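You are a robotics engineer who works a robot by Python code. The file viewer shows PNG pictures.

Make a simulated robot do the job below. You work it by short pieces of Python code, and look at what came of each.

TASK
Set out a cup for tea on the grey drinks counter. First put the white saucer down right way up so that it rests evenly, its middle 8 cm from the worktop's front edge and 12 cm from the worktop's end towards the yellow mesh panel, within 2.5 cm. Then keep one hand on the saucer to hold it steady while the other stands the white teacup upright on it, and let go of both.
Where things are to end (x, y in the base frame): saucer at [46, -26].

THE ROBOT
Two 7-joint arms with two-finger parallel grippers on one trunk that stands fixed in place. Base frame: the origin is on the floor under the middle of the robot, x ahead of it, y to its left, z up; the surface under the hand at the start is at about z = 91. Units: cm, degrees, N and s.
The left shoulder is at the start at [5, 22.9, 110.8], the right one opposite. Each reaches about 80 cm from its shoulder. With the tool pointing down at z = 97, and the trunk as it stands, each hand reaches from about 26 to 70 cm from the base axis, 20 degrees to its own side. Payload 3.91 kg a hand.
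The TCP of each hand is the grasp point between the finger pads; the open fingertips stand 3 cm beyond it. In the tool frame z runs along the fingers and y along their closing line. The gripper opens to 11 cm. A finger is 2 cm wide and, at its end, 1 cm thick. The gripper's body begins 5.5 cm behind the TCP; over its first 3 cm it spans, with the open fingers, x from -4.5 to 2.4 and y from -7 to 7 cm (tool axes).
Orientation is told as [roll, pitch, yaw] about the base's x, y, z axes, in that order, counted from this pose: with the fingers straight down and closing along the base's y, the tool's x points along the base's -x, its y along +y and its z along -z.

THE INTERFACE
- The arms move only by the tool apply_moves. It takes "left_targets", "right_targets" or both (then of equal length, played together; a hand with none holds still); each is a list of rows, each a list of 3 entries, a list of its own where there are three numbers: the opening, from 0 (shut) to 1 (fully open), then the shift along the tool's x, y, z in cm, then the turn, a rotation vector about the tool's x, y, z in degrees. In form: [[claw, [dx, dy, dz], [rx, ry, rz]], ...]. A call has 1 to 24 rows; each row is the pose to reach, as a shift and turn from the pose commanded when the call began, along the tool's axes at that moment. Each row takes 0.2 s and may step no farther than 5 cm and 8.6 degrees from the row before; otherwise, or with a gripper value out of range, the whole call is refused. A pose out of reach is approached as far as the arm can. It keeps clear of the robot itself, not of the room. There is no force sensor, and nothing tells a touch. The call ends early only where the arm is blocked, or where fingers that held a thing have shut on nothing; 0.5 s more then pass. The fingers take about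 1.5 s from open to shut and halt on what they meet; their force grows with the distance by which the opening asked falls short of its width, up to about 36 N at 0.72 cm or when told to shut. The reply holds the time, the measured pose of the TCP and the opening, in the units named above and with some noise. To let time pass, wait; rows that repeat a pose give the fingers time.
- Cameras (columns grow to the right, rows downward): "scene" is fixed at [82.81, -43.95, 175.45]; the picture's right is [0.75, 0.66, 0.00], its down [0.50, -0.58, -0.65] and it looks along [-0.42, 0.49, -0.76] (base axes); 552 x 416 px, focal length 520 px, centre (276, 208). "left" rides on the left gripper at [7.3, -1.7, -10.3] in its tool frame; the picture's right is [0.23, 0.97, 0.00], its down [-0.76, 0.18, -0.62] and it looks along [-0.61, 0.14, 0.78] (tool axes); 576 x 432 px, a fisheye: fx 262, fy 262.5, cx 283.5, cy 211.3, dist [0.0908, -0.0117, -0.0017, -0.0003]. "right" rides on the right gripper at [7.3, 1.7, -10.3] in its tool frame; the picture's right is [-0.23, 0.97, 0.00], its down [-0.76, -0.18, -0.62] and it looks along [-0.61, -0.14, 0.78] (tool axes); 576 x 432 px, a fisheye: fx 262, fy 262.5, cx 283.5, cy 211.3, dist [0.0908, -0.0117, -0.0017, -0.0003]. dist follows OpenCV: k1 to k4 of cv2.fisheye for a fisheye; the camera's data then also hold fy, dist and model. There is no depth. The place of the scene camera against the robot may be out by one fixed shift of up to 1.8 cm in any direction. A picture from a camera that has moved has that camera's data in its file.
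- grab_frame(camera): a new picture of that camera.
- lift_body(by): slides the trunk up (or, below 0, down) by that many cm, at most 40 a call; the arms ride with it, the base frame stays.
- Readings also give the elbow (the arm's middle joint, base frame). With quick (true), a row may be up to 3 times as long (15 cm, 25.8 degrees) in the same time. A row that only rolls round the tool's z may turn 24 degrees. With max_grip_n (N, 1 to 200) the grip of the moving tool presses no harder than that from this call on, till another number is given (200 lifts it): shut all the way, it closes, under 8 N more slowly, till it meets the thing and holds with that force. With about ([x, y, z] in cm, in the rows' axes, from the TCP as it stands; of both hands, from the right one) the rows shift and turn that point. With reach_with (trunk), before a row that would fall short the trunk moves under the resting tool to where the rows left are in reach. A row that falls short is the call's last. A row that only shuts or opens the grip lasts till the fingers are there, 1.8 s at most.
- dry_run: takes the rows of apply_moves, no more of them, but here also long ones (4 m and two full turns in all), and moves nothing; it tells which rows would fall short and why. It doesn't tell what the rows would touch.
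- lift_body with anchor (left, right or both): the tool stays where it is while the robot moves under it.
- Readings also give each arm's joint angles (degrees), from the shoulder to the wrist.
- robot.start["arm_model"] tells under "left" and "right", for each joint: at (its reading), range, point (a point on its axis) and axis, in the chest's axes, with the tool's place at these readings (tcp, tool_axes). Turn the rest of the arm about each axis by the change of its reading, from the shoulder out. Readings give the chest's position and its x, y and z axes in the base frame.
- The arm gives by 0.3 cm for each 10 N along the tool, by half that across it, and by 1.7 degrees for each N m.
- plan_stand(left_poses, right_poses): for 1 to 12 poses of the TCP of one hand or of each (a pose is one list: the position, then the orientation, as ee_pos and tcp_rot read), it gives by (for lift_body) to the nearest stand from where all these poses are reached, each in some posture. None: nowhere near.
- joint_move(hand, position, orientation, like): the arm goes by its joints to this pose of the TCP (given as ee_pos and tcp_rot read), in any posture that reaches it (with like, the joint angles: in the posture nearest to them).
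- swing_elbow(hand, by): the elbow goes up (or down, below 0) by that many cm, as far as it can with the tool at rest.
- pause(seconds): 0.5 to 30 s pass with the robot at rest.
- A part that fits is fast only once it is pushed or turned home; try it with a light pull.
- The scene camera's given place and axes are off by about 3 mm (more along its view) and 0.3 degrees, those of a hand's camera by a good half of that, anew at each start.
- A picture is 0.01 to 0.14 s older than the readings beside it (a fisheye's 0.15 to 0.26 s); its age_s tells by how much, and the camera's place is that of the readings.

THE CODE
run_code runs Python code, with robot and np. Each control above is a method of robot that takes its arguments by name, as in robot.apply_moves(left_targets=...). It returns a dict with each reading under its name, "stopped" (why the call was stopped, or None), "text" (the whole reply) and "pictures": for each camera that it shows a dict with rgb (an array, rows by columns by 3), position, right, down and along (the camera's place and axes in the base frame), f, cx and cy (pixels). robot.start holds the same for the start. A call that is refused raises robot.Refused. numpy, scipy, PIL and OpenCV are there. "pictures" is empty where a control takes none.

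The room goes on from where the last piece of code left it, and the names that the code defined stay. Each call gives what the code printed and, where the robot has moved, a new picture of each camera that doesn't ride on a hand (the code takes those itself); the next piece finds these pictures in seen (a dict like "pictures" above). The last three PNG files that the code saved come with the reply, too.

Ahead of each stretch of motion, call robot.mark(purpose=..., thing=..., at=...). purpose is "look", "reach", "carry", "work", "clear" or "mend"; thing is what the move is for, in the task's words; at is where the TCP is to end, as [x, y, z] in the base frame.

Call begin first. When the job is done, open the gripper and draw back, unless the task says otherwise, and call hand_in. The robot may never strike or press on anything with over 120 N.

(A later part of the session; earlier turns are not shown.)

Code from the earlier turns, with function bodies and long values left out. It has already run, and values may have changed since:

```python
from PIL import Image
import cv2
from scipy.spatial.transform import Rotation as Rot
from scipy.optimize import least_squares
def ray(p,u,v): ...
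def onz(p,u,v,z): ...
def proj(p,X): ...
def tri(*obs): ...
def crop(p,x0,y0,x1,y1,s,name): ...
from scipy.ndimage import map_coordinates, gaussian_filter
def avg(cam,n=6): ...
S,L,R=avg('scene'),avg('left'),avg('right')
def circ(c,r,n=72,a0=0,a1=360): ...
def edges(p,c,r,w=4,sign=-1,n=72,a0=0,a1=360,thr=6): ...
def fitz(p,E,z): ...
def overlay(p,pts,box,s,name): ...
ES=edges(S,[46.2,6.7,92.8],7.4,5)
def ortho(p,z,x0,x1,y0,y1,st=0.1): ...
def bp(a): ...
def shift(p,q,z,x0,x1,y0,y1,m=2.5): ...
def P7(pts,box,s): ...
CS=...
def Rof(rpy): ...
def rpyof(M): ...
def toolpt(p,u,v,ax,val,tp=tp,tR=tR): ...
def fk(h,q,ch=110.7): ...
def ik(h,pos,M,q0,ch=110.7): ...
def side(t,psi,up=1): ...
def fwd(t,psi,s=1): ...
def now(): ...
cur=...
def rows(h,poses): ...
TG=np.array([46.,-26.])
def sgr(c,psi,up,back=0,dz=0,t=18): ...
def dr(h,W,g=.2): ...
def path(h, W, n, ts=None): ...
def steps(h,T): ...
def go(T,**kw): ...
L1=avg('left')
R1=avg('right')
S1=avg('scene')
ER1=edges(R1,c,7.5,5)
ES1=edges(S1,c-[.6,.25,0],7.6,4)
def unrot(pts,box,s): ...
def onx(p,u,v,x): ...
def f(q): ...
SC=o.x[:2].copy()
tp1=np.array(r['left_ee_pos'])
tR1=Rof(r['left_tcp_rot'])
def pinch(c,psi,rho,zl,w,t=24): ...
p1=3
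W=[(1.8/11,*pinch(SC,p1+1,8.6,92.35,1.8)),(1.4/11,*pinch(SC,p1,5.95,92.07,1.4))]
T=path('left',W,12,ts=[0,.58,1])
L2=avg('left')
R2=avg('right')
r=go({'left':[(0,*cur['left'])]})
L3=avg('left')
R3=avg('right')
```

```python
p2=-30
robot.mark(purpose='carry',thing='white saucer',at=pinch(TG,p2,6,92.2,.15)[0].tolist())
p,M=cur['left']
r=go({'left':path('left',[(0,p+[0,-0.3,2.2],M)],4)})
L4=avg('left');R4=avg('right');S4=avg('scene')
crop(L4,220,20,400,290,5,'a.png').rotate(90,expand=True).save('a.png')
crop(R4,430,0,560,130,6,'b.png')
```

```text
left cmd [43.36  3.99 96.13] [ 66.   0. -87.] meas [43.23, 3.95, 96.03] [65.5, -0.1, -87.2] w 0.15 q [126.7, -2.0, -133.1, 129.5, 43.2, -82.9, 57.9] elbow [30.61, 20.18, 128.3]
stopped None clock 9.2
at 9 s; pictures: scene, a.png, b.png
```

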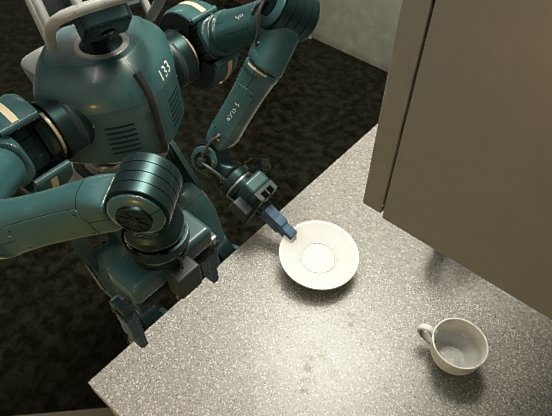

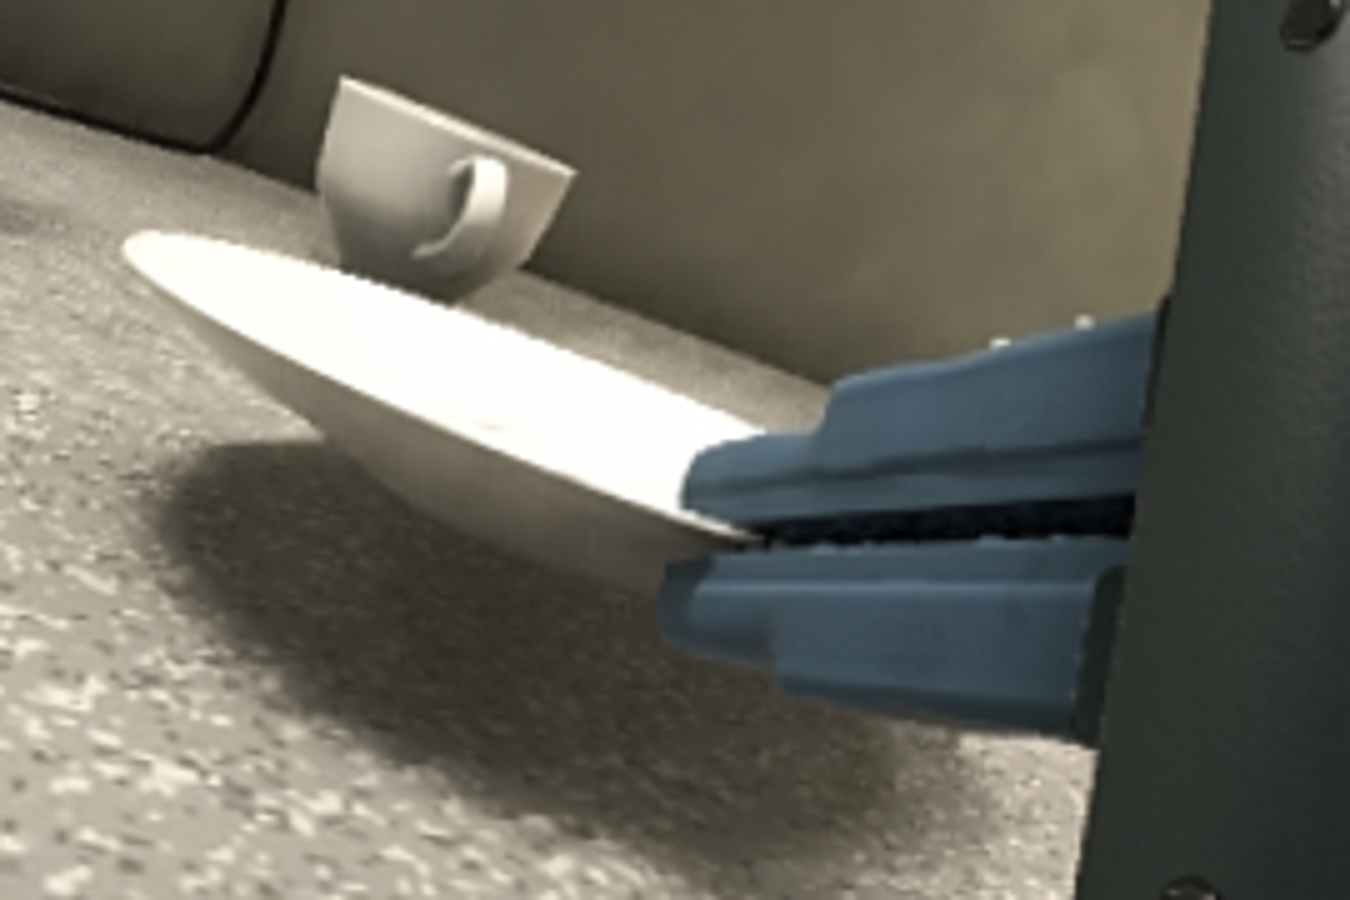

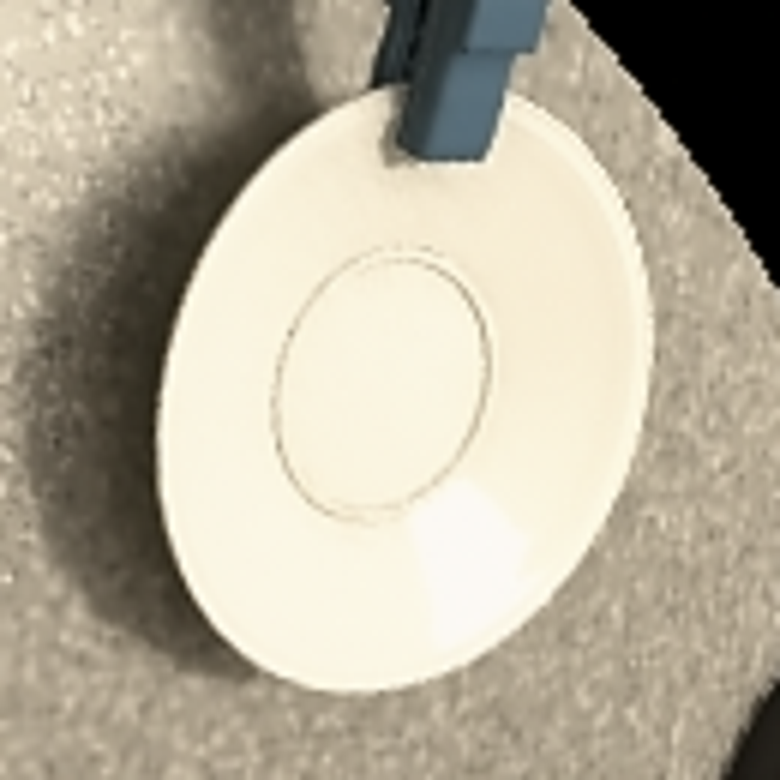

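```python
def tcirc(q,n=72,rad=7.53):
    Rm=Rot.from_rotvec(np.radians([q[3],q[4],0])).as_matrix()
    return circ([0,0,0],rad,n)@Rm.T+q[:3]
def edges2(p,X,w=4,thr=6,mask=None,minin=150):
    rgb=p['rgb'].astype(float); g=gaussian_filter(rgb.mean(2),0.6); blue=(rgb[...,2]-rgb[...,0]>5)|(rgb.mean(2)<22)
    blue=cv2.dilate(blue.astype(np.uint8),np.ones((5,5)))
    uv=proj(p,X); tg=np.roll(uv,-1,0)-np.roll(uv,1,0); nn=np.c_[tg[:,1],-tg[:,0]]; nn/=np.linalg.norm(nn,axis=1)[:,None]
    if np.sum(nn*(uv-uv.mean(0)))<0: nn=-nn
    out=[]
    for k,(a,d) in enumerate(zip(uv,nn)):
        t=np.arange(-w,w+.01,.1); q=a+t[:,None]*d
        if q.min()<1 or q[:,0].max()>g.shape[1]-2 or q[:,1].max()>g.shape[0]-2: continue
        v=map_coordinates(g,[q[:,1],q[:,0]],order=1); gr=-np.gradient(gaussian_filter(v,5,mode='nearest'),t); i=gr.argmax()
        if gr[i]>thr and 2<i<len(t)-3 and not blue[int(round(q[i,1])),int(round(q[i,0]))] and v[:i].max()>minin: out.append((k,*q[i],*d))
    return np.array(out)
def fitpose(ps,q0,rad=7.4,minor=0.13,ws=(7,4,3),n=90,minin=150):
    q=np.array(q0,float)
    for w in ws:
        Es=[edges2(p,tcirc(q,n,rad),w,minin=minin) for p in ps]
        def f(q):
            X=tcirc(q,n,rad);o=[]
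            for p,E in zip(ps,Es):
                if len(E)==0: continue
                Xk=X[E[:,0].astype(int)]; o.append(np.sum((proj(p,Xk)-E[:,1:3])*E[:,3:5],1)+minor*p['f']/np.linalg.norm(Xk-p['position'],axis=1))
            return np.concatenate(o)
        o=least_squares(f,q,loss='soft_l1',f_scale=.4);q=o.x
    return q,Es,np.median(abs(o.fun))
q2,Es,e=fitpose([L2,R2],[*SC,92.98,0,0]);print('rest',q2,e)
q1,Es,e=fitpose([L1,R1],[*SC,92.98,0,0]);print('rest',q1,e)
q4,Es,e=fitpose([L4,R4],[51.8,4.3,95.0,0,4]);print('held',q4,e)
overlay(L4,[(Es[0][:,1:3],(255,0,0)),(proj(L4,tcirc(q4,90,7.4)),(0,255,0))],(220,20,400,290),5,'a.png');Image.open('a.png').rotate(90,expand=True).save('a.png')
tp4=np.array(r['left_ee_pos']);tR4=Rof(r['left_tcp_rot'])
```

```text
rest [51.76  4.64 93.02  0.28  1.08] 0.18834071471509928
rest [51.76  4.68 93.    0.12  0.94] 0.16209392795504973
held [51.89  4.24 95.01  0.43  5.5 ] 0.14858643396469529
at 9 s; pictures: a.png
```

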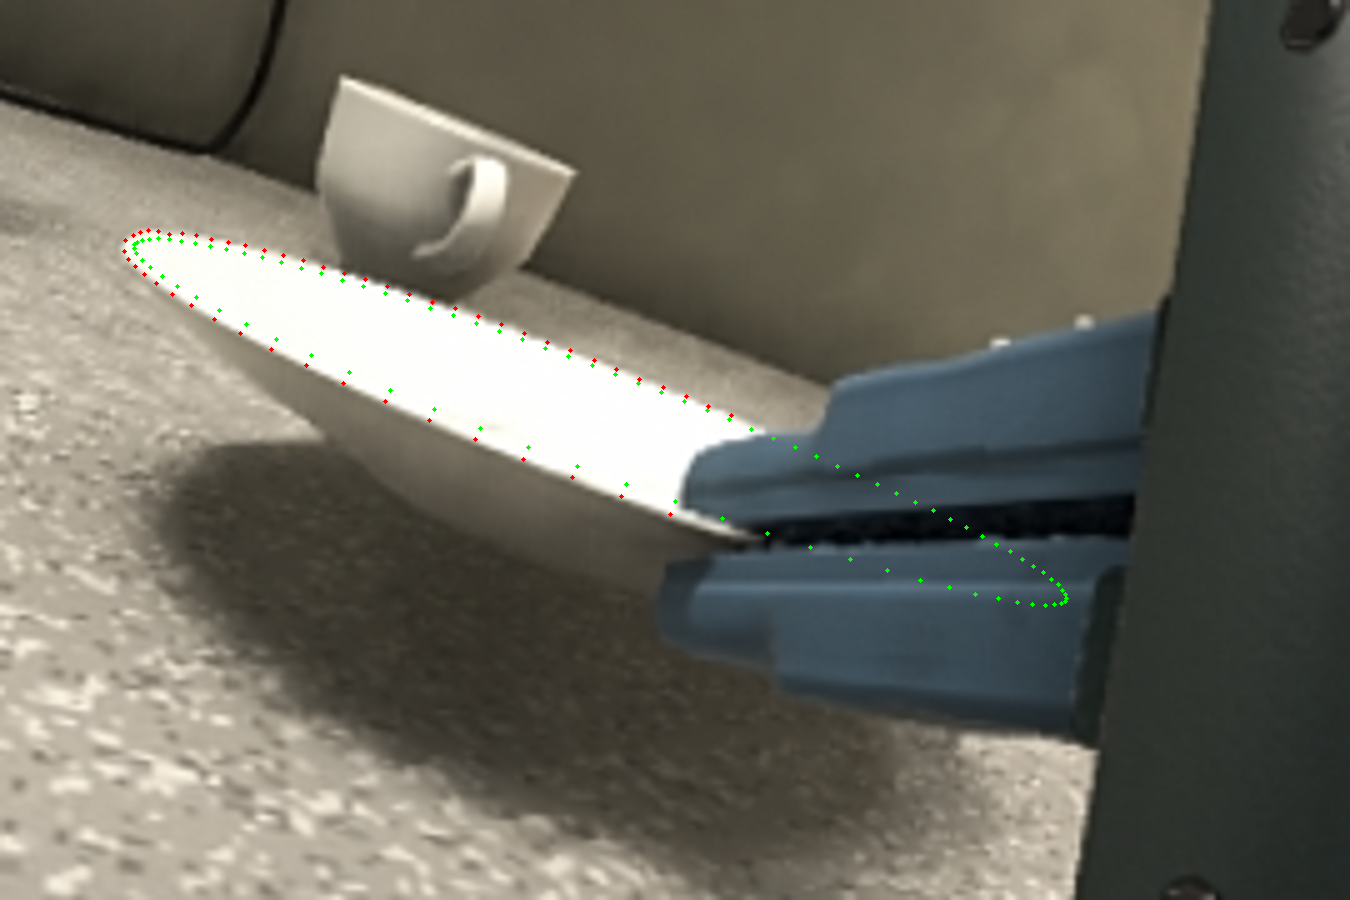

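```python
cs_t=tR4.T@(q4[:3]-tp4);print(cs_t)
def place(dz,t=20,psi=p2,c=TG):
    M=side(t,psi); return np.r_[c,93.02+dz]-M@cs_t,M
W=[(0,*place(3.2,21,-13,(SC+TG)/2)),(0,*place(0.9))]
T=path('left',W,20,ts=[0,.5,1]);print(steps('left',T))
robot.mark(purpose='carry',thing='white saucer',at=place(0)[0].tolist())
r=go({'left':T})
L5=avg('left');R5=avg('right');S5=avg('scene')
q5,Es,e=fitpose([L5,R5],[*TG,93.9,0,1]);print('held',q5,e)
overlay(L5,[(Es[0][:,1:3],(255,0,0))],(220,20,400,290),5,'a.png');Image.open('a.png').rotate(90,expand=True).save('a.png')
overlay(R5,[(Es[1][:,1:3],(255,0,0))],(150,0,360,130),5,'b.png')
tp5=np.array(r['left_ee_pos']);tR5=Rof(r['left_tcp_rot']);print(tR5.T@(q5[:3]-tp5))
```

```text
[-0.13  2.66  8.3 ]
(np.float64(1.7824215516322632), np.float64(2.2785216841107307))
left cmd [ 38.52 -21.53  94.26] [  70.    0. -120.] meas [38.37, -21.52, 94.32] [70.1, -0.1, -120.3] w 0.15 q [96.5, -16.3, -112.2, 103.6, 18.2, -80.2, 23.1] elbow [33.99, 12.21, 113.31]
stopped None clock 13.7
held [ 45.7  -26.16  93.72   1.37   0.19] 0.17865871177002535
[-0.31  2.39  8.36]
at 14 s; pictures: scene, a.png, b.png
```

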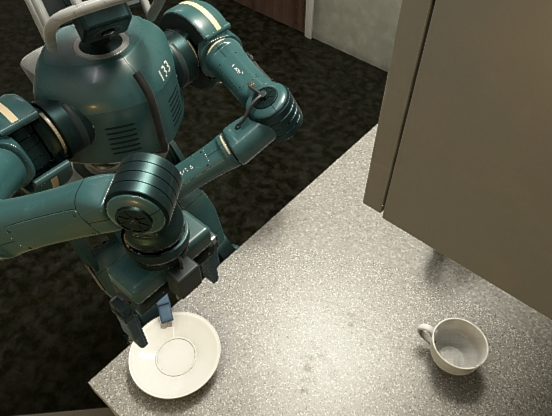

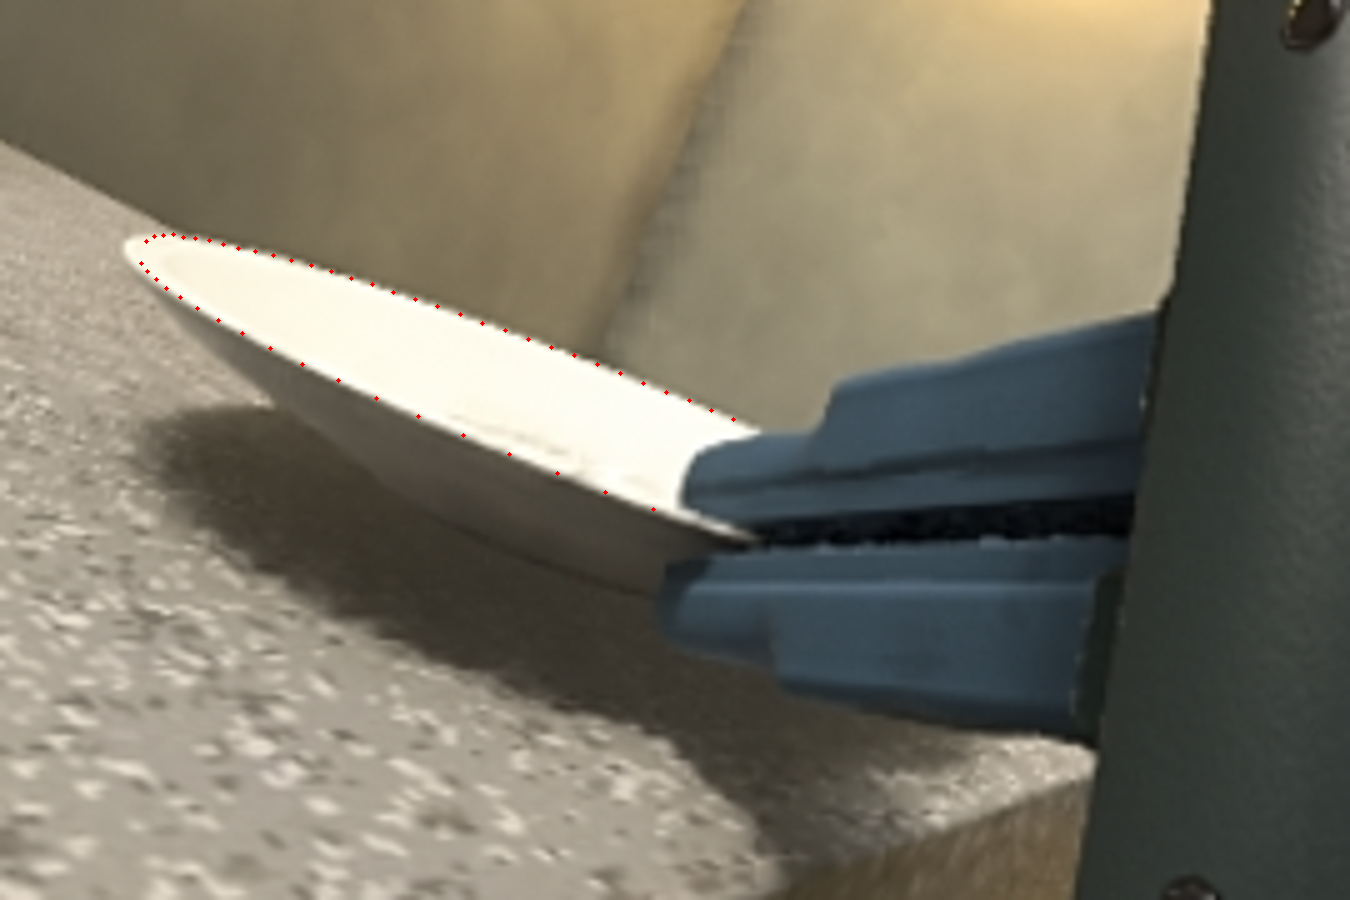

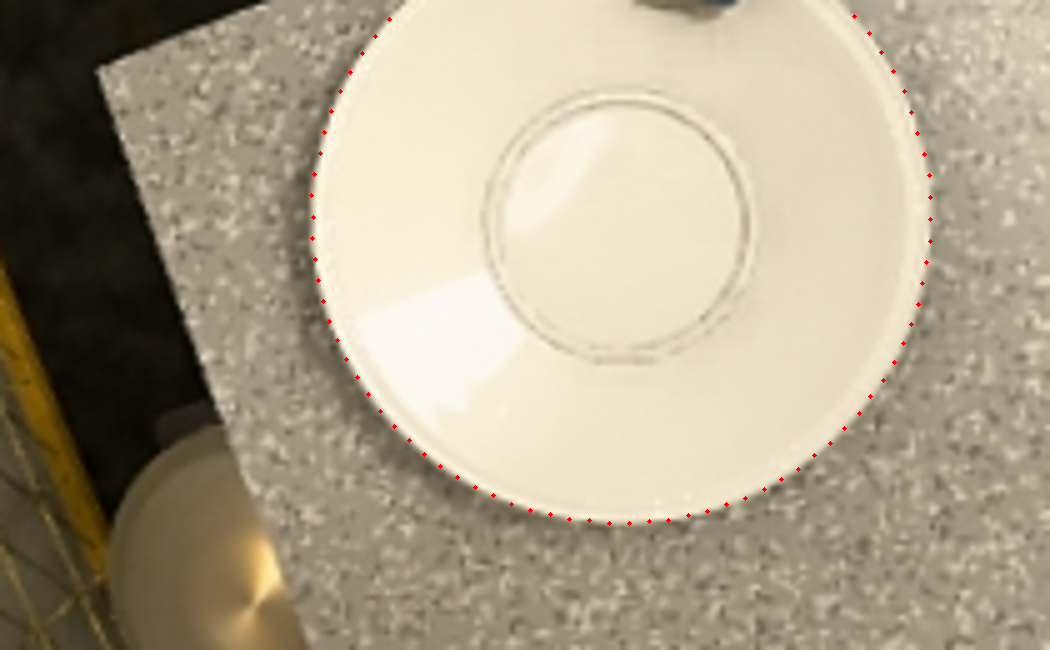

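```python
pl=place(-0.08,20,p2,TG+[0.15,0.03])
r=go({'left':path('left',[(0,*pl)],5)})
L6=avg('left');R6=avg('right');S6=avg('scene')
tp6=np.array(r['left_ee_pos']);tR6=Rof(r['left_tcp_rot'])
for n,p,q0,ps in [('ref',L2,q2,3),('4',L4,q4,3),('5',L5,[45.9,-26,93.9,.5,1],-30),('6',L6,[46,-26,93,.5,1],-30)]:
    q,Es,e=fitpose([p],q0); print(n,q,e,'tilt in hand azimuth',Rot.from_euler('z',-ps,degrees=True).apply([q[3],q[4],0]))
print(fitz(R6,edges(R6,[46,-26,93],7.5,5),93.0))
crop(L6,220,20,400,290,5,'a.png').rotate(90,expand=True).save('a.png')
crop(S6,100,280,250,416,6,'b.png')
```

```text
left cmd [ 38.67 -21.5   93.28] [  70.    0. -120.] meas [38.46, -21.42, 93.3] [70.3, -0.4, -120.3] w 0.15 q [91.5, -15.2, -111.8, 102.7, 14.1, -80.9, 20.5] elbow [34.38, 13.17, 111.31]
stopped None clock 15.0
ref [52.81  4.71 92.85  0.01  0.61] 0.10782400143035775 tilt in hand azimuth [0.04 0.61 0.  ]
4 [52.62  4.28 94.86  0.53  5.26] 0.10832457750645319 tilt in hand azimuth [0.81 5.23 0.  ]
5 [ 45.91 -25.99  93.74   1.32   0.47] 0.10644824455818669 tilt in hand azimuth [0.91 1.06 0.  ]
6 [ 46.56 -26.41  93.02   0.79  -0.03] 0.09682244345859181 tilt in hand azimuth [0.7  0.37 0.  ]
(array([ 45.9 , -26.08,   7.48]), np.float64(0.01692201564183282))
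at 15 s; pictures: scene, a.png, b.png
```

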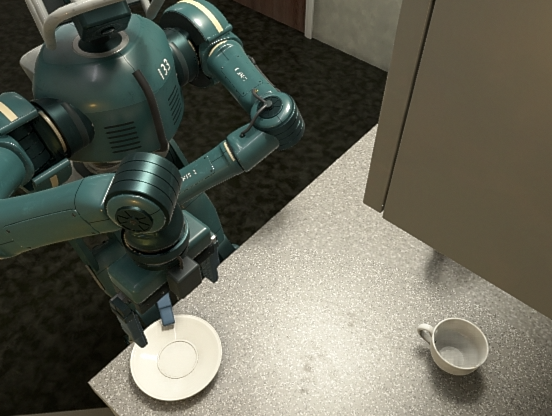

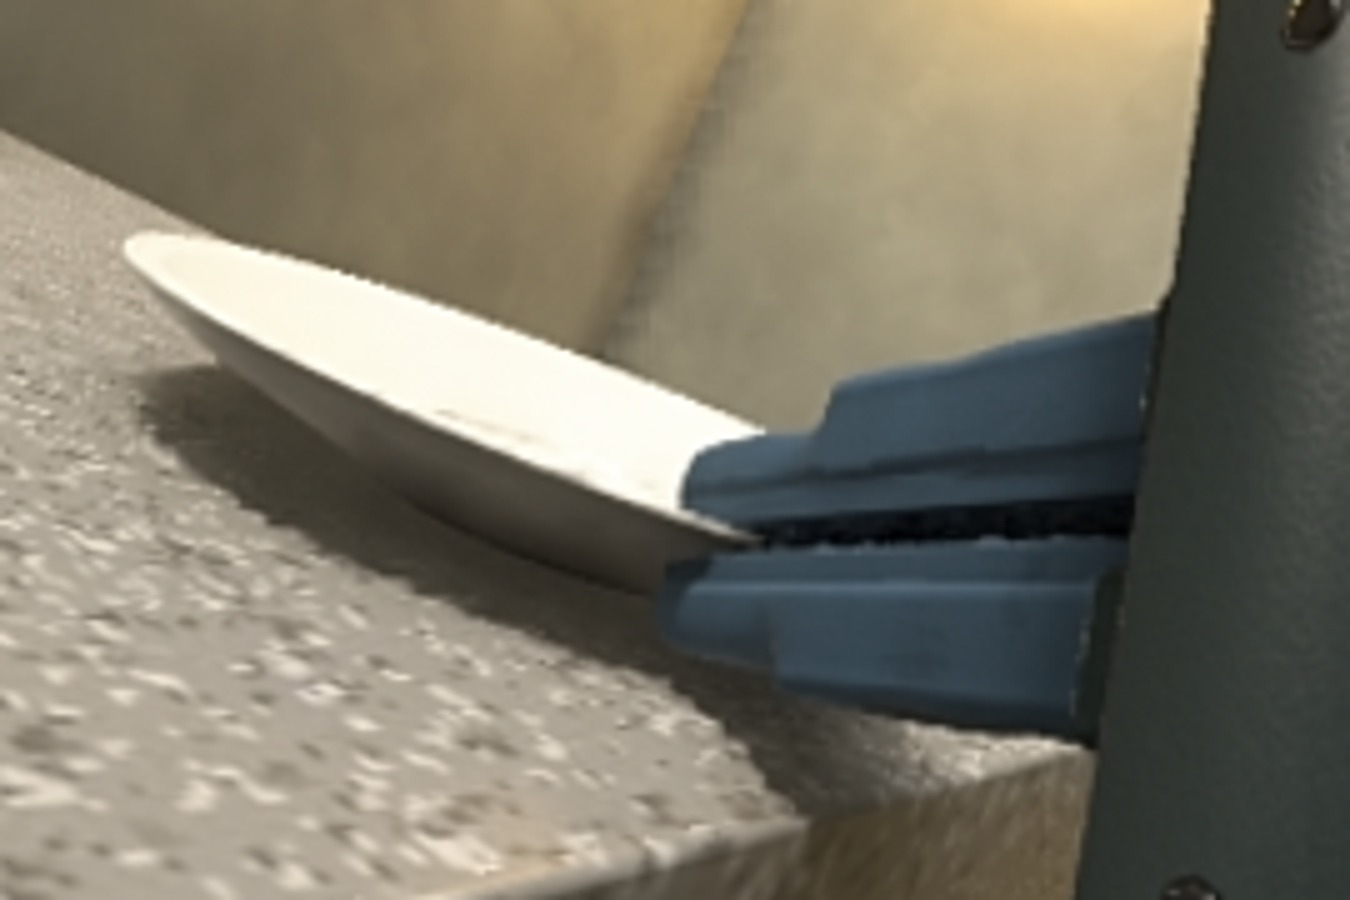

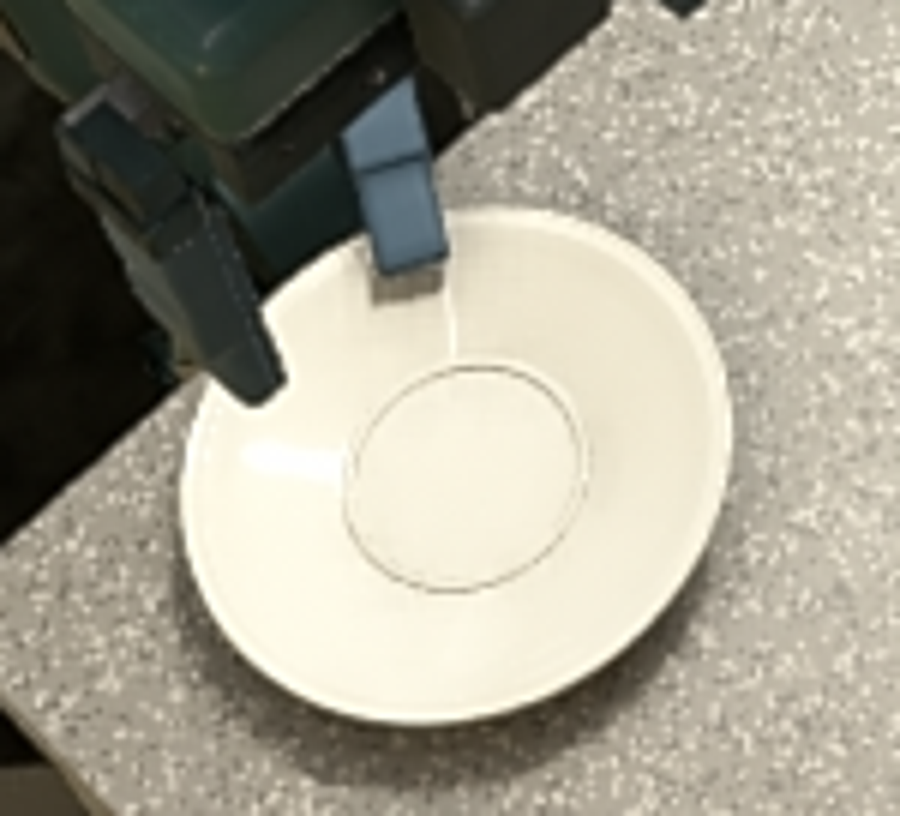

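```python
# scene camera offset from the saucer at its resting places
def fS(o):
    out=[]
    for p,c in [(S,[46.8,7.08,93.0]),(S1,[51.75,4.69,93.0]),(S6,[45.9,-26.08,93.0])]:
        E=EE[id(p)];pp=dict(p);pp['position']=p['position']+o
        X=np.array([onz(pp,u,v,c[2]) for u,v in E]);out.append(np.hypot(*(X[:,:2]-c[:2]).T)-7.52)
    return np.concatenate(out)
EE={id(S):ES,id(S1):ES1,id(S6):edges(S6,[45.3,-26.6,93],7.6,4)}
o=least_squares(fS,[.5,.3,0],loss='soft_l1',f_scale=.05);print(o.x,np.median(abs(o.fun)));dS=o.x
def fixS(p): p=dict(p);p['position']=p['position']+dS;return p
Sc=fixS(S6)
for z in [96.8,97,97.2]: print(z,fitz(Sc,CS,z))
b3=(220,20,400,290)
for n,(u,v) in zip(['rimL','rimR','footL','footR'],unrot([(372,27),(607,128),(366,222),(478,265)],b3,5)): print(n,onx(L3,u,v,80.9))
c=fitz(Sc,CS,97.05)[0];CC=c[:2]
def handle(ang):
    u=np.array([np.cos(np.radians(ang)),np.sin(np.radians(ang)),0])
    return np.array([np.r_[CC,0]+u*a+[0,0,b] for a,b in [(4.4,95.7),(5.2,96.2),(6,96.1),(6.6,95.3),(6.4,94.3),(5.5,93.4),(4.4,92.9),(3.5,92.7)]])
H=handle(193)
overlay(Sc,[(proj(Sc,circ([*CC,97.05],c[2],36)),(255,0,0)),(proj(Sc,H),(0,0,255))],(405,305,505,390),9,'a.png')
overlay(L3,[(proj(L3,circ([*CC,97.05],c[2],36)),(255,0,0)),(proj(L3,H),(0,0,255))],(340,80,400,150),14,'b.png');Image.open('b.png').rotate(90,expand=True).save('b.png')
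overlay(R6,[(proj(R6,circ([*CC,97.05],c[2],36)),(255,0,0)),(proj(R6,H),(0,0,255))],(445,180,510,245),14,'c.png')
```

```text
[-0.05  0.95 -1.21] 0.06747826093835485
96.8 (array([80.37,  4.42,  4.41]), np.float64(0.02682848946621963))
97 (array([80.37,  4.3 ,  4.4 ]), np.float64(0.026759493706074444))
97.2 (array([80.38,  4.17,  4.39]), np.float64(0.02669048255167139))
rimL [80.9   8.46 97.2 ]
rimR [80.9  -0.54 97.14]
footL [80.9   6.19 90.9 ]
footR [80.9   1.91 90.84]
at 15 s; pictures: a.png, b.png, c.png
```

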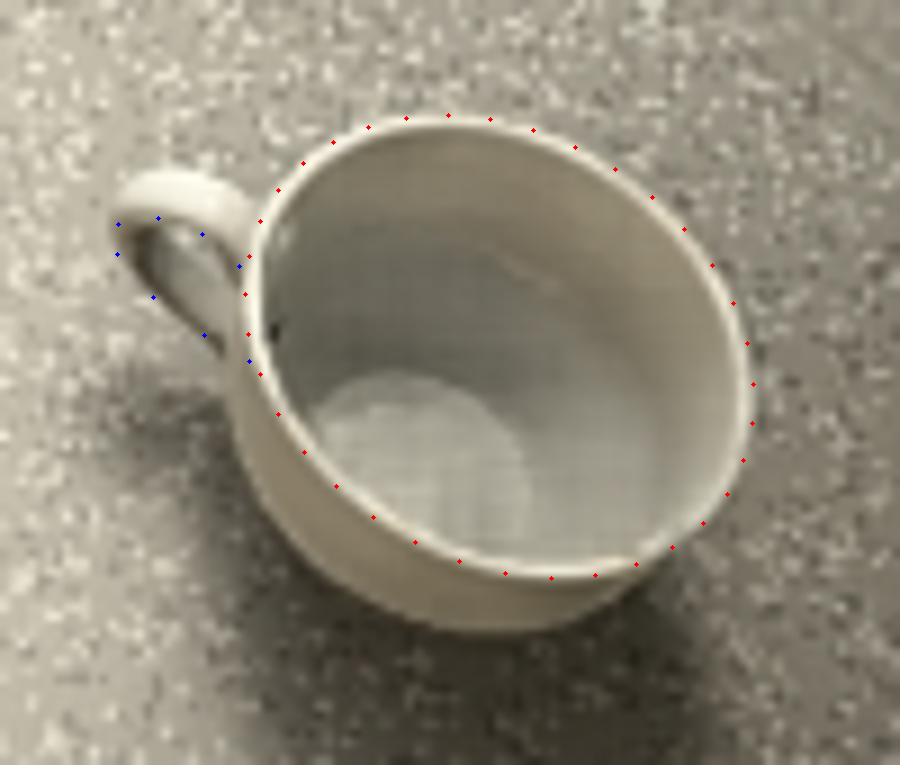

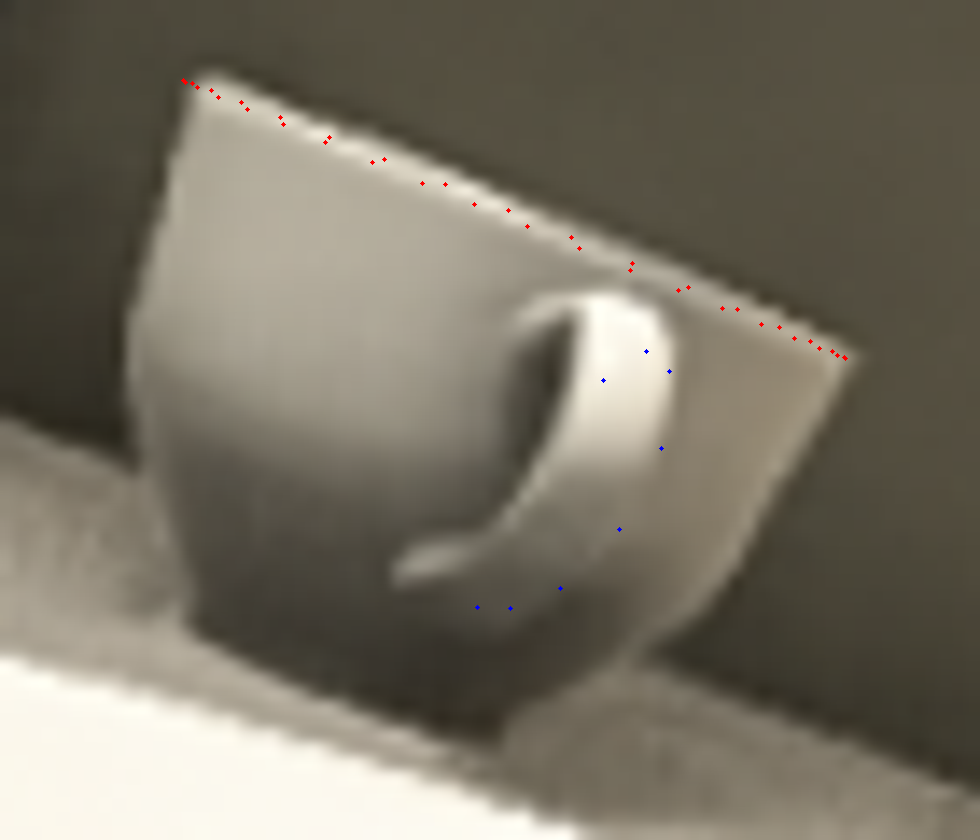

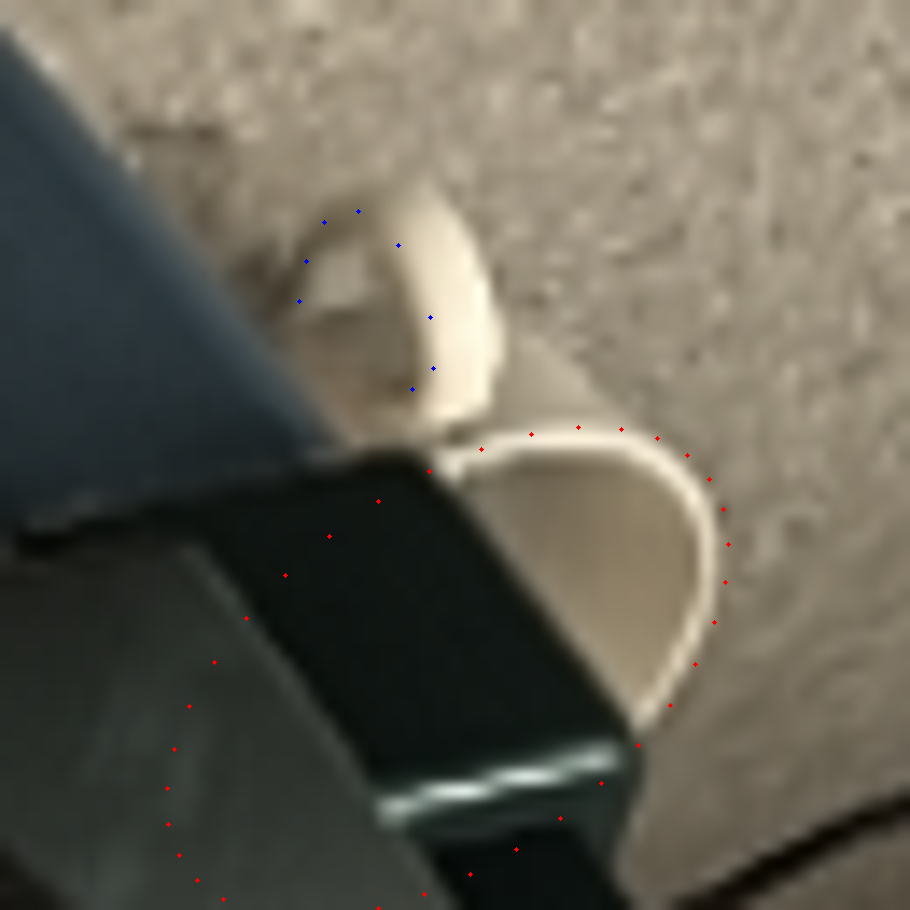

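```python
CC=np.array([80.6,4.1]);SP=np.array([45.9,-26.08])
cur['right']=(np.array(r['right_ee_pos']),Rof(r['right_tcp_rot']))
def hg(c,psi,back=0,dz=0,t=40,rho=5.15,z=94.25):
    M=fwd(t,psi); u=np.array([np.cos(np.radians(psi)),np.sin(np.radians(psi))])
    return np.r_[np.array(c)-rho*u,z+dz]-(3+back)*M[:,2],M
for t in [36,40,45]:
  for p3 in [35,50,65,80]:
    W=[hg(CC,8,5,0,t),hg(CC,8,0,0,t),hg(CC+[-1,-.5],8,0,4,t),hg((CC+SP)/2,(8+p3)/2,0,6,t),hg(SP+[4,1],p3,0,4.5,t),hg(SP,p3,0,2,t),hg(SP,p3,0,.4,t),hg(SP,p3,5,.4,t),hg(SP,p3,9,6,t)]
    print(t,p3,dr('right',W))
```

```text
36 35 right hand would fall short: row 5, 6, 7, 8, 9 (row 5: joint 7 at its end (1 is at the shoulder); short by 1.5 cm and 1.0 degrees; another posture of 
36 50 right hand would fall short: row 5, 6, 7, 8, 9 (row 5: joint 7 at its end (1 is at the shoulder); short by 8.5 cm and 11.0 degrees; another posture of
36 65 right hand would fall short: row 5, 6, 7, 8, 9 (row 5: joint 7 at its end (1 is at the shoulder); short by 15.8 cm and 24.0 degrees; another posture o
36 80 right hand would fall short: row 4, 5, 6, 7, 8, 9 (row 4: joint 7 at its end (1 is at the shoulder); short by 0.8 cm and 1.0 degrees; another posture 
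40 35 right hand would fall short: row 5, 6, 7, 8, 9 (row 5: joint 7 at its end (1 is at the shoulder); short by 1.4 cm and 1.0 degrees; another posture of 
40 50 right hand would fall short: row 5, 6, 7, 8, 9 (row 5: joint 7 at its end (1 is at the shoulder); short by 9.8 cm and 10.0 degrees; another posture of
40 65 right hand would fall short: row 5, 6, 7, 8, 9 (row 5: joint 7 at its end (1 is at the shoulder); short by 15.9 cm and 24.0 degrees; another posture o
40 80 right hand would fall short: row 4, 5, 6, 7, 8, 9 (row 4: joint 7 at its end (1 is at the shoulder); short by 1.1 cm and 2.0 degrees; another posture 
45 35 right hand would fall short: row 5, 6, 7, 8, 9 (row 5: joint 7 at its end (1 is at the shoulder); short by 1.0 cm and 1.0 degrees; another posture of 
45 50 right hand would fall short: row 5, 6, 7, 8, 9 (row 5: joint 7 at its end (1 is at the shoulder); short by 9.7 cm and 10.0 degrees; another posture of
45 65 right hand would fall short: row 5, 6, 7, 8, 9 (row 5: joint 7 at its end (1 is at the shoulder); short by 16.0 cm and 24.0 degrees; another posture o
45 80 right hand would fall short: row 4, 5, 6, 7, 8, 9 (row 4: joint 7 at its end (1 is at the shoulder); short by 1.4 cm and 2.0 degrees; another posture
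at 15 s; pictures: scene
```

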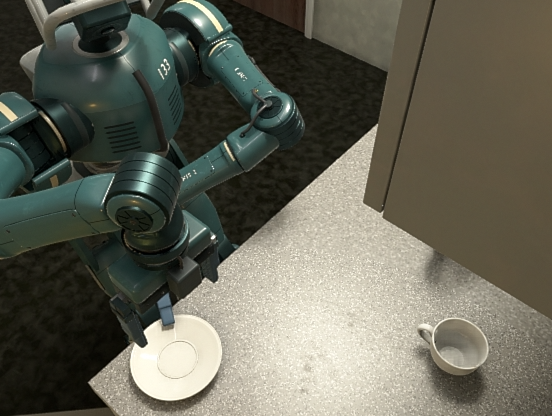

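```python
def hg(c,psi,back=0,dz=0,t=40,rho=5.15,z=94.25,s=1):
    M=fwd(t,psi,s); u=np.array([np.cos(np.radians(psi)),np.sin(np.radians(psi))])
    return np.r_[np.array(c)-rho*u,z+dz]-(3+back)*M[:,2],M
def seq(t,p3,s=1):
    k=dict(t=t,s=s)
    return [hg(CC,8,5,0,**k),hg(CC,8,0,0,**k),hg(CC+[-1,-.5],8,0,4,**k),hg((CC+SP)/2,(8+p3)/2,0,6,**k),hg(SP+[4,1],p3,0,4.5,**k),hg(SP,p3,0,2,**k),hg(SP,p3,0,.4,**k),hg(SP,p3,4,.4,**k),hg(SP,p3,6,6,**k)]
for t in [40,45,48]:
  for p3 in [8,15,22,30]:
    print(t,p3,dr('right',seq(t,p3)))
for p3 in [30,50,65]:
    W=seq(42,p3,-1)
    for sg in [1,-1]:
        mid=((cur['right'][0]+W[0][0])/2+[0,0,2],fwd(65,4)@Rot.from_euler('z',sg*90,degrees=True).as_matrix())
        print('flipped',p3,sg,dr('right',[mid]+W))
for p3 in [20,45]:
    q=np.array(r['right_joint angles'])
    for p,M in seq(45,p3):
        q,e=ik('right',p,M,q);print(p3,np.round(q),round(e,2),fk('right',q)[2][3])
```

```text
40 8 right hand would fall short: row 6, 7, 8, 9 (row 6: joint 4 at its end (1 is at the shoulder); short by 3.4 cm and 0.0 degrees; the last pose is in re
40 15 right hand would fall short: row 6, 7, 8, 9 (row 6: joint 4 at its end (1 is at the shoulder); short by 1.6 cm and 0.0 degrees; the last pose is in re
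40 22 right hand would fall short: row 8, 9 (row 8: joint 4 at its end (1 is at the shoulder); short by 2.0 cm and 0.0 degrees; the last pose is in reach wi
40 30 right hand would fall short: row 8, 9 (row 8: joint 7 at its end (1 is at the shoulder); short by 1.8 cm and 0.0 degrees; another posture of the arm r
45 8 right hand would fall short: row 6, 7, 8, 9 (row 6: joint 4 at its end (1 is at the shoulder); short by 1.8 cm and 0.0 degrees; the last pose is in re
45 15 right hand would fall short: row 8, 9 (row 8: joint 4 at its end (1 is at the shoulder); short by 4.0 cm and 0.0 degrees; the last pose is in reach wi
45 22 every row is in reach
45 30 every row is in reach
48 8 right hand would fall short: row 6, 7, 8, 9 (row 6: joint 4 at its end (1 is at the shoulder); short by 0.7 cm and 0.0 degrees; the last pose is in re
48 15 right hand would fall short: row 8, 9 (row 8: joint 4 at its end (1 is at the shoulder); short by 2.7 cm and 0.0 degrees; another posture of the arm r
48 22 every row is in reach
48 30 every row is in reach
flipped 30 1 every row is in reach
flipped 30 -1 right hand would fall short: row 1, 2 (row 1: joint 7 at its end (1 is at the shoulder); short by 12.1 cm and 63.0 degrees; another posture of the arm
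flipped 50 1 every row is in reach
flipped 50 -1 right hand would fall short: row 1, 2 (row 1: joint 7 at its end (1 is at the shoulder); short by 12.1 cm and 63.0 degrees; another posture of the arm
flipped 65 1 every row is in reach
flipped 65 -1 right hand would fall short: row 1, 2 (row 1: joint 7 at its end (1 is at the shoulder); short by 12.1 cm and 63.0 degrees; another posture of the arm
20 [  97.    0. -100.   51. -113.   56. -126.] 0.0 [ 35.78 -20.95 114.36]
20 [  91.  -10.  -98.   28. -110.   50. -139.] 0.0 [ 35.18 -15.58 111.02]
20 [  96.   -5.  -97.   37. -110.   54. -136.] 0.0 [ 35.54 -17.96 113.54]
20 [ 103.   42.  -97.  108. -118.   63. -119.] 0.0 [ 28.66 -42.34 115.89]
20 [ 104.   85.  -96.  134. -108.   56. -144.] 0.0 [  9.55 -53.61 111.61]
20 [ 102.   94.  -98.  142. -112.   54. -145.] 0.0 [  4.78 -53.96 110.35]
20 [ 100.   94. -101.  142. -116.   51. -144.] 0.0 [  4.73 -53.96 110.28]
20 [ 115.  101. -106.  143. -103.   58. -153.] 0.87 [  1.81 -53.73 108.59]
20 [ 126.  100.  -97.  143.  -90.   71. -153.] 0.12 [  2.44 -53.78 108.53]
45 [  97.    0. -100.   51. -113.   56. -126.] 0.0 [ 35.78 -20.95 114.36]
45 [  91.  -10.  -98.   28. -110.   50. -139.] 0.0 [ 35.18 -15.58 111.02]
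45 [  96.   -5.  -97.   37. -110.   54. -136.] 0.0 [ 35.54 -17.96 113.54]
45 [ 102.   48.  -96.  105. -109.   53. -140.] 0.0 [ 26.93 -44.46 115.07]
45 [ 150.   82. -146.  127.  -92.   45. -171.] 4.25 [  9.2  -53.43 114.58]
45 [  -4.  129.  -19.  134.  -90.    1. -171.] 4.02 [  8.18 -47.34 129.61]
45 [ -16.  146.  -24.  125. -126.  -27. -130.] 0.0 [ 13.57 -40.9  134.52]
45 [  -6.  146.  -30.  126. -140.  -31. -118.] 0.0 [  9.36 -41.06 135.52]
45 [   9.  146.  -30.  123. -163.  -38.  -91.] 0.07 [  2.82 -41.07 135.8 ]
at 15 s; pictures: scene
```

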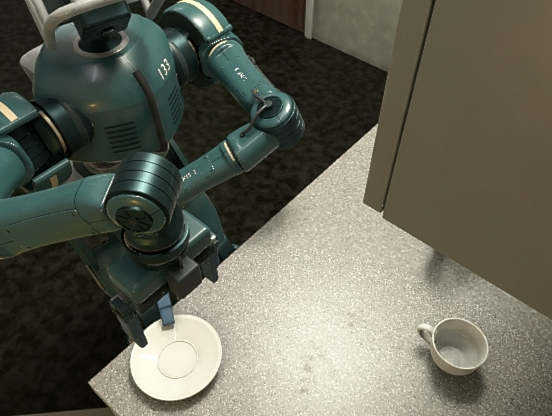

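```python
for p3 in [18,22,26,30,34]: print(p3,dr('right',seq(46,p3)))
tc=46
pre=hg(CC,8,4.5,0,tc)
T=path('right',[(.36,pre[0]+[-3,-2.5,4.5],fwd(53,7)),(.3,*pre)],16,ts=[0,.8,1]);print(steps('right',T))
robot.mark(purpose='reach',thing='white teacup',at=hg(CC,8,0,0,tc)[0].tolist())
r=go({'right':T})
print(r['left_ee_pos'],r['left_tcp_rot'],r['left_grip_width'],r['chest position'])
L7=avg('left');R7=avg('right');S7=avg('scene')
crop(R7,0,0,576,432,2,'a.png').rotate(180).save('a.png')
crop(L7,220,20,400,290,5,'b.png').rotate(90,expand=True).save('b.png')
crop(S7,340,250,520,400,6,'c.png')
q,Es,e=fitpose([L7],[46,-26,93,.5,1]); print(q,e,Rot.from_euler('z',30,degrees=True).apply([q[3],q[4],0]))
```

```text
18 right hand would fall short: row 8, 9 (row 8: joint 4 at its end (1 is at the shoulder); short by 2.1 cm and 0.0 degrees; another posture of the arm r
22 every row is in reach
26 every row is in reach
30 every row is in reach
34 right hand would fall short: row 6, 7, 8, 9 (row 6: joint 7 at its end (1 is at the shoulder); short by 3.6 cm and 1.0 degrees; another posture of the
(np.float64(3.613889883408423), np.float64(3.940607272721457))
right cmd [70.34  2.66 99.65] [ -0. -44.   8.] meas [70.26, 2.43, 99.75] [0.1, -44.1, 8.0] w 3.27 q [99.7, -1.9, -106.1, 47.7, -105.3, 53.0, -127.7] elbow [35.46, -19.96, 115.49]
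stopped None clock 18.8
[38.45, -21.42, 93.27] [70.3, -0.4, -120.3] 0.15 [-0.04, 0.01, 110.78]
[ 45.89 -25.99  93.15   0.56  -0.53] 0.12821154125335887 [ 0.75 -0.18  0.  ]
at 19 s; pictures: scene, a.png, b.png, c.png
```

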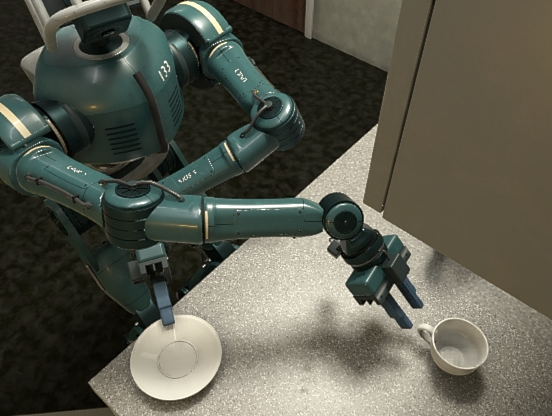

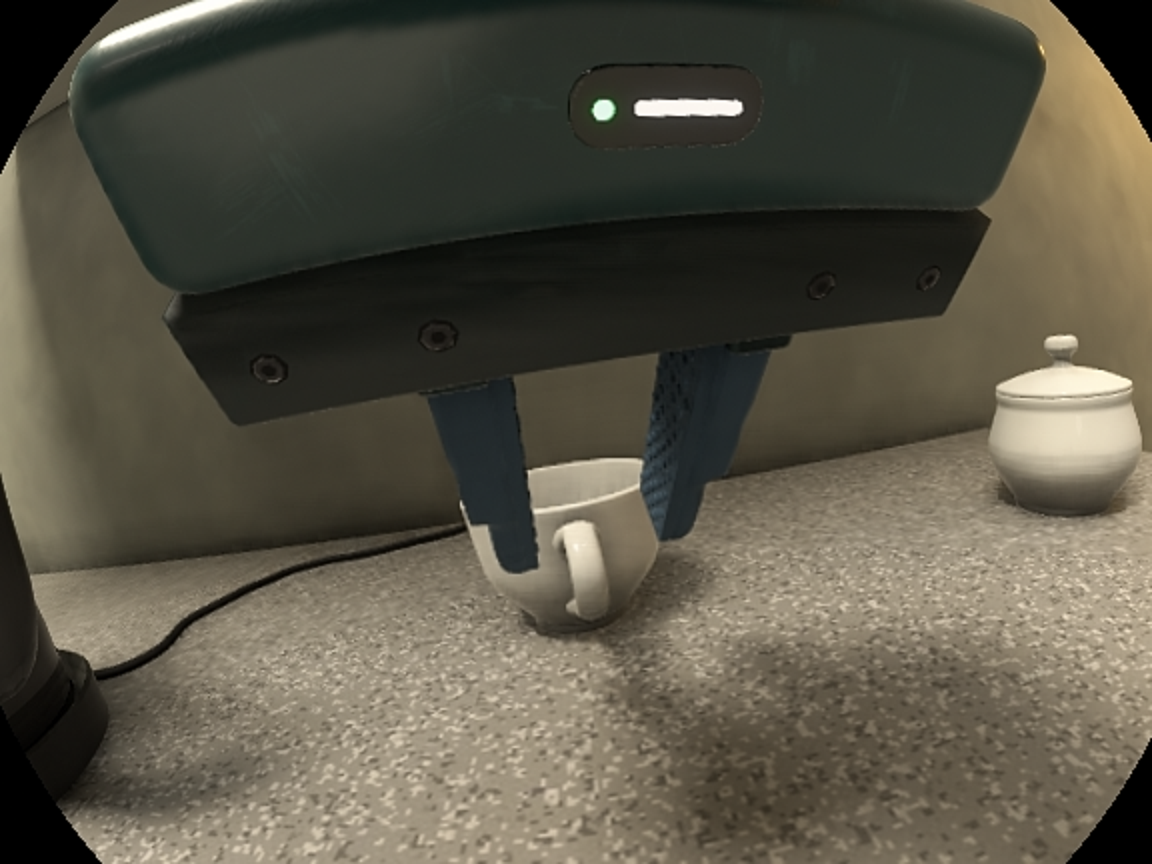

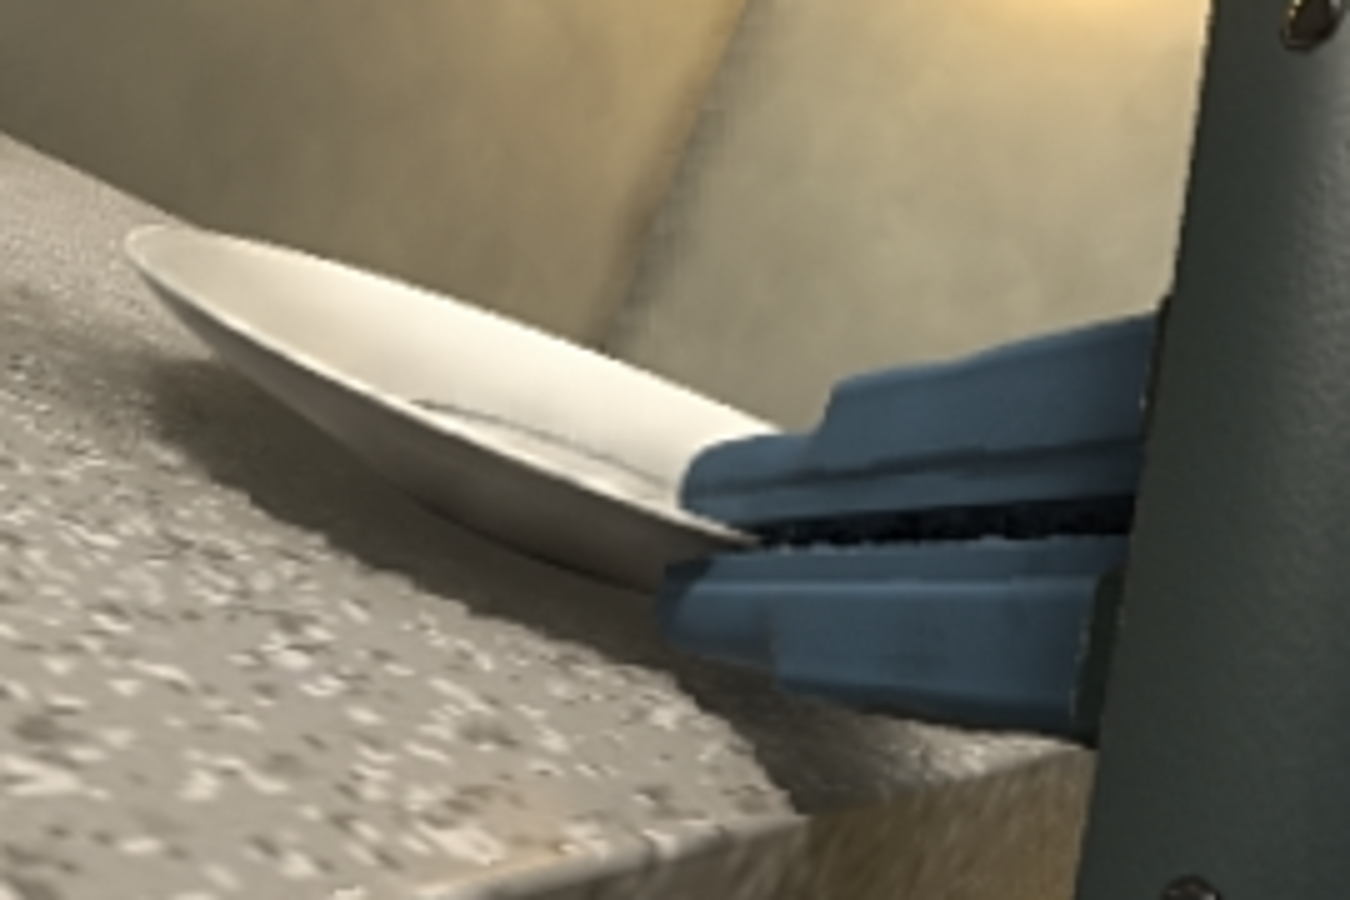

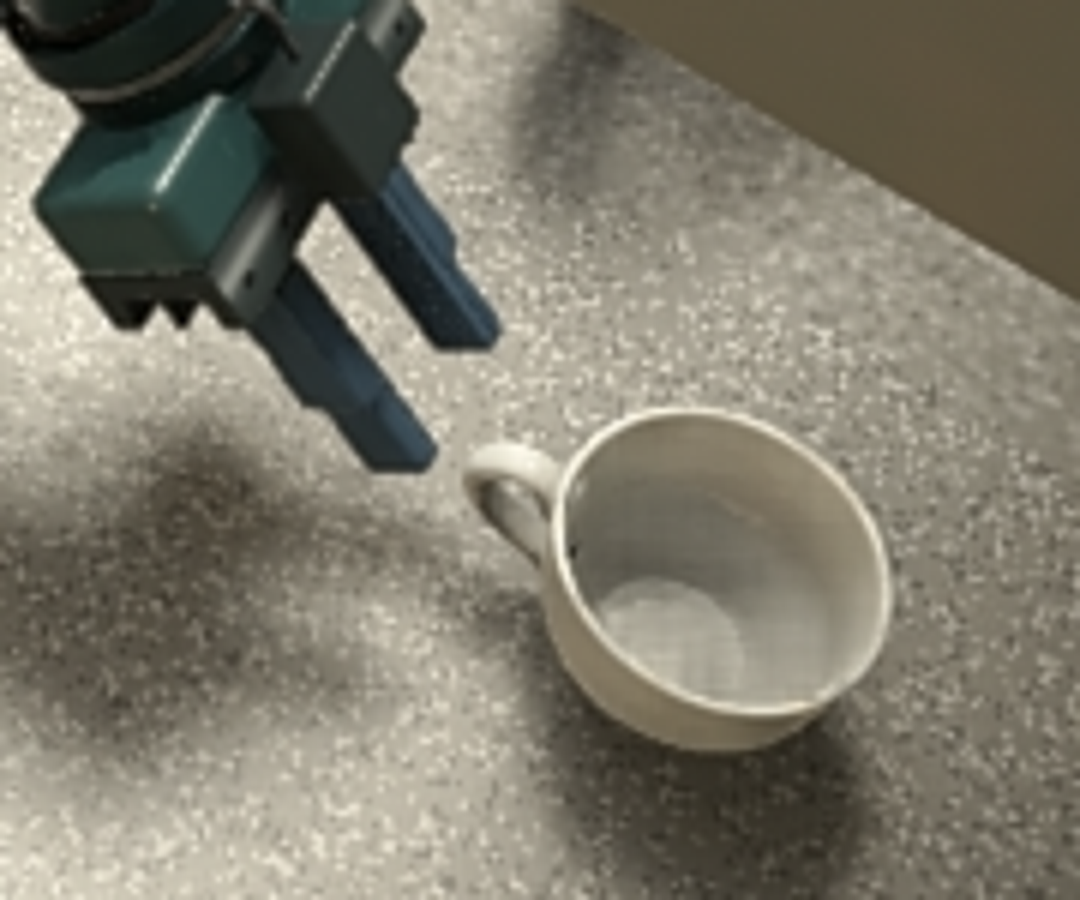

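```python
tp7=np.array(r['right_ee_pos']);tR7=Rof(r['right_tcp_rot']);w=r['right_grip_width']
F=np.array([tp7+tR7@np.array([x,s*(w/2),3]) for x in(-1,1) for s in(-1,1)])
def handle(ang,c=None,hw=.55):
    c=CC if c is None else c
    u=np.array([np.cos(np.radians(ang)),np.sin(np.radians(ang)),0]);n=np.array([-u[1],u[0],0])
    return np.array([np.r_[c,0]+u*a+[0,0,b]+s*hw*n for s in(-1,1) for a,b in [(4.4,95.9),(5.2,96.4),(6,96.3),(6.6,95.5),(6.4,94.5),(5.5,93.6),(4.4,93.1),(3.7,92.9)]])
Sc=fixS(S7);H=handle(188)
for p,box,s,n in [(Sc,(390,290,500,385),9,'a.png'),(R7,(230,100,360,215),8,'b.png')]:
    overlay(p,[(proj(p,circ([*CC,97.12],4.42,48)),(255,0,0)),(proj(p,circ([*CC,90.95],2.15,24)),(255,255,0)),(proj(p,H),(0,0,255)),(proj(p,F),(0,255,0))],box,s,n)
Image.open('b.png').rotate(180).save('b.png')
```

```text
at 19 s; pictures: a.png, b.png
```

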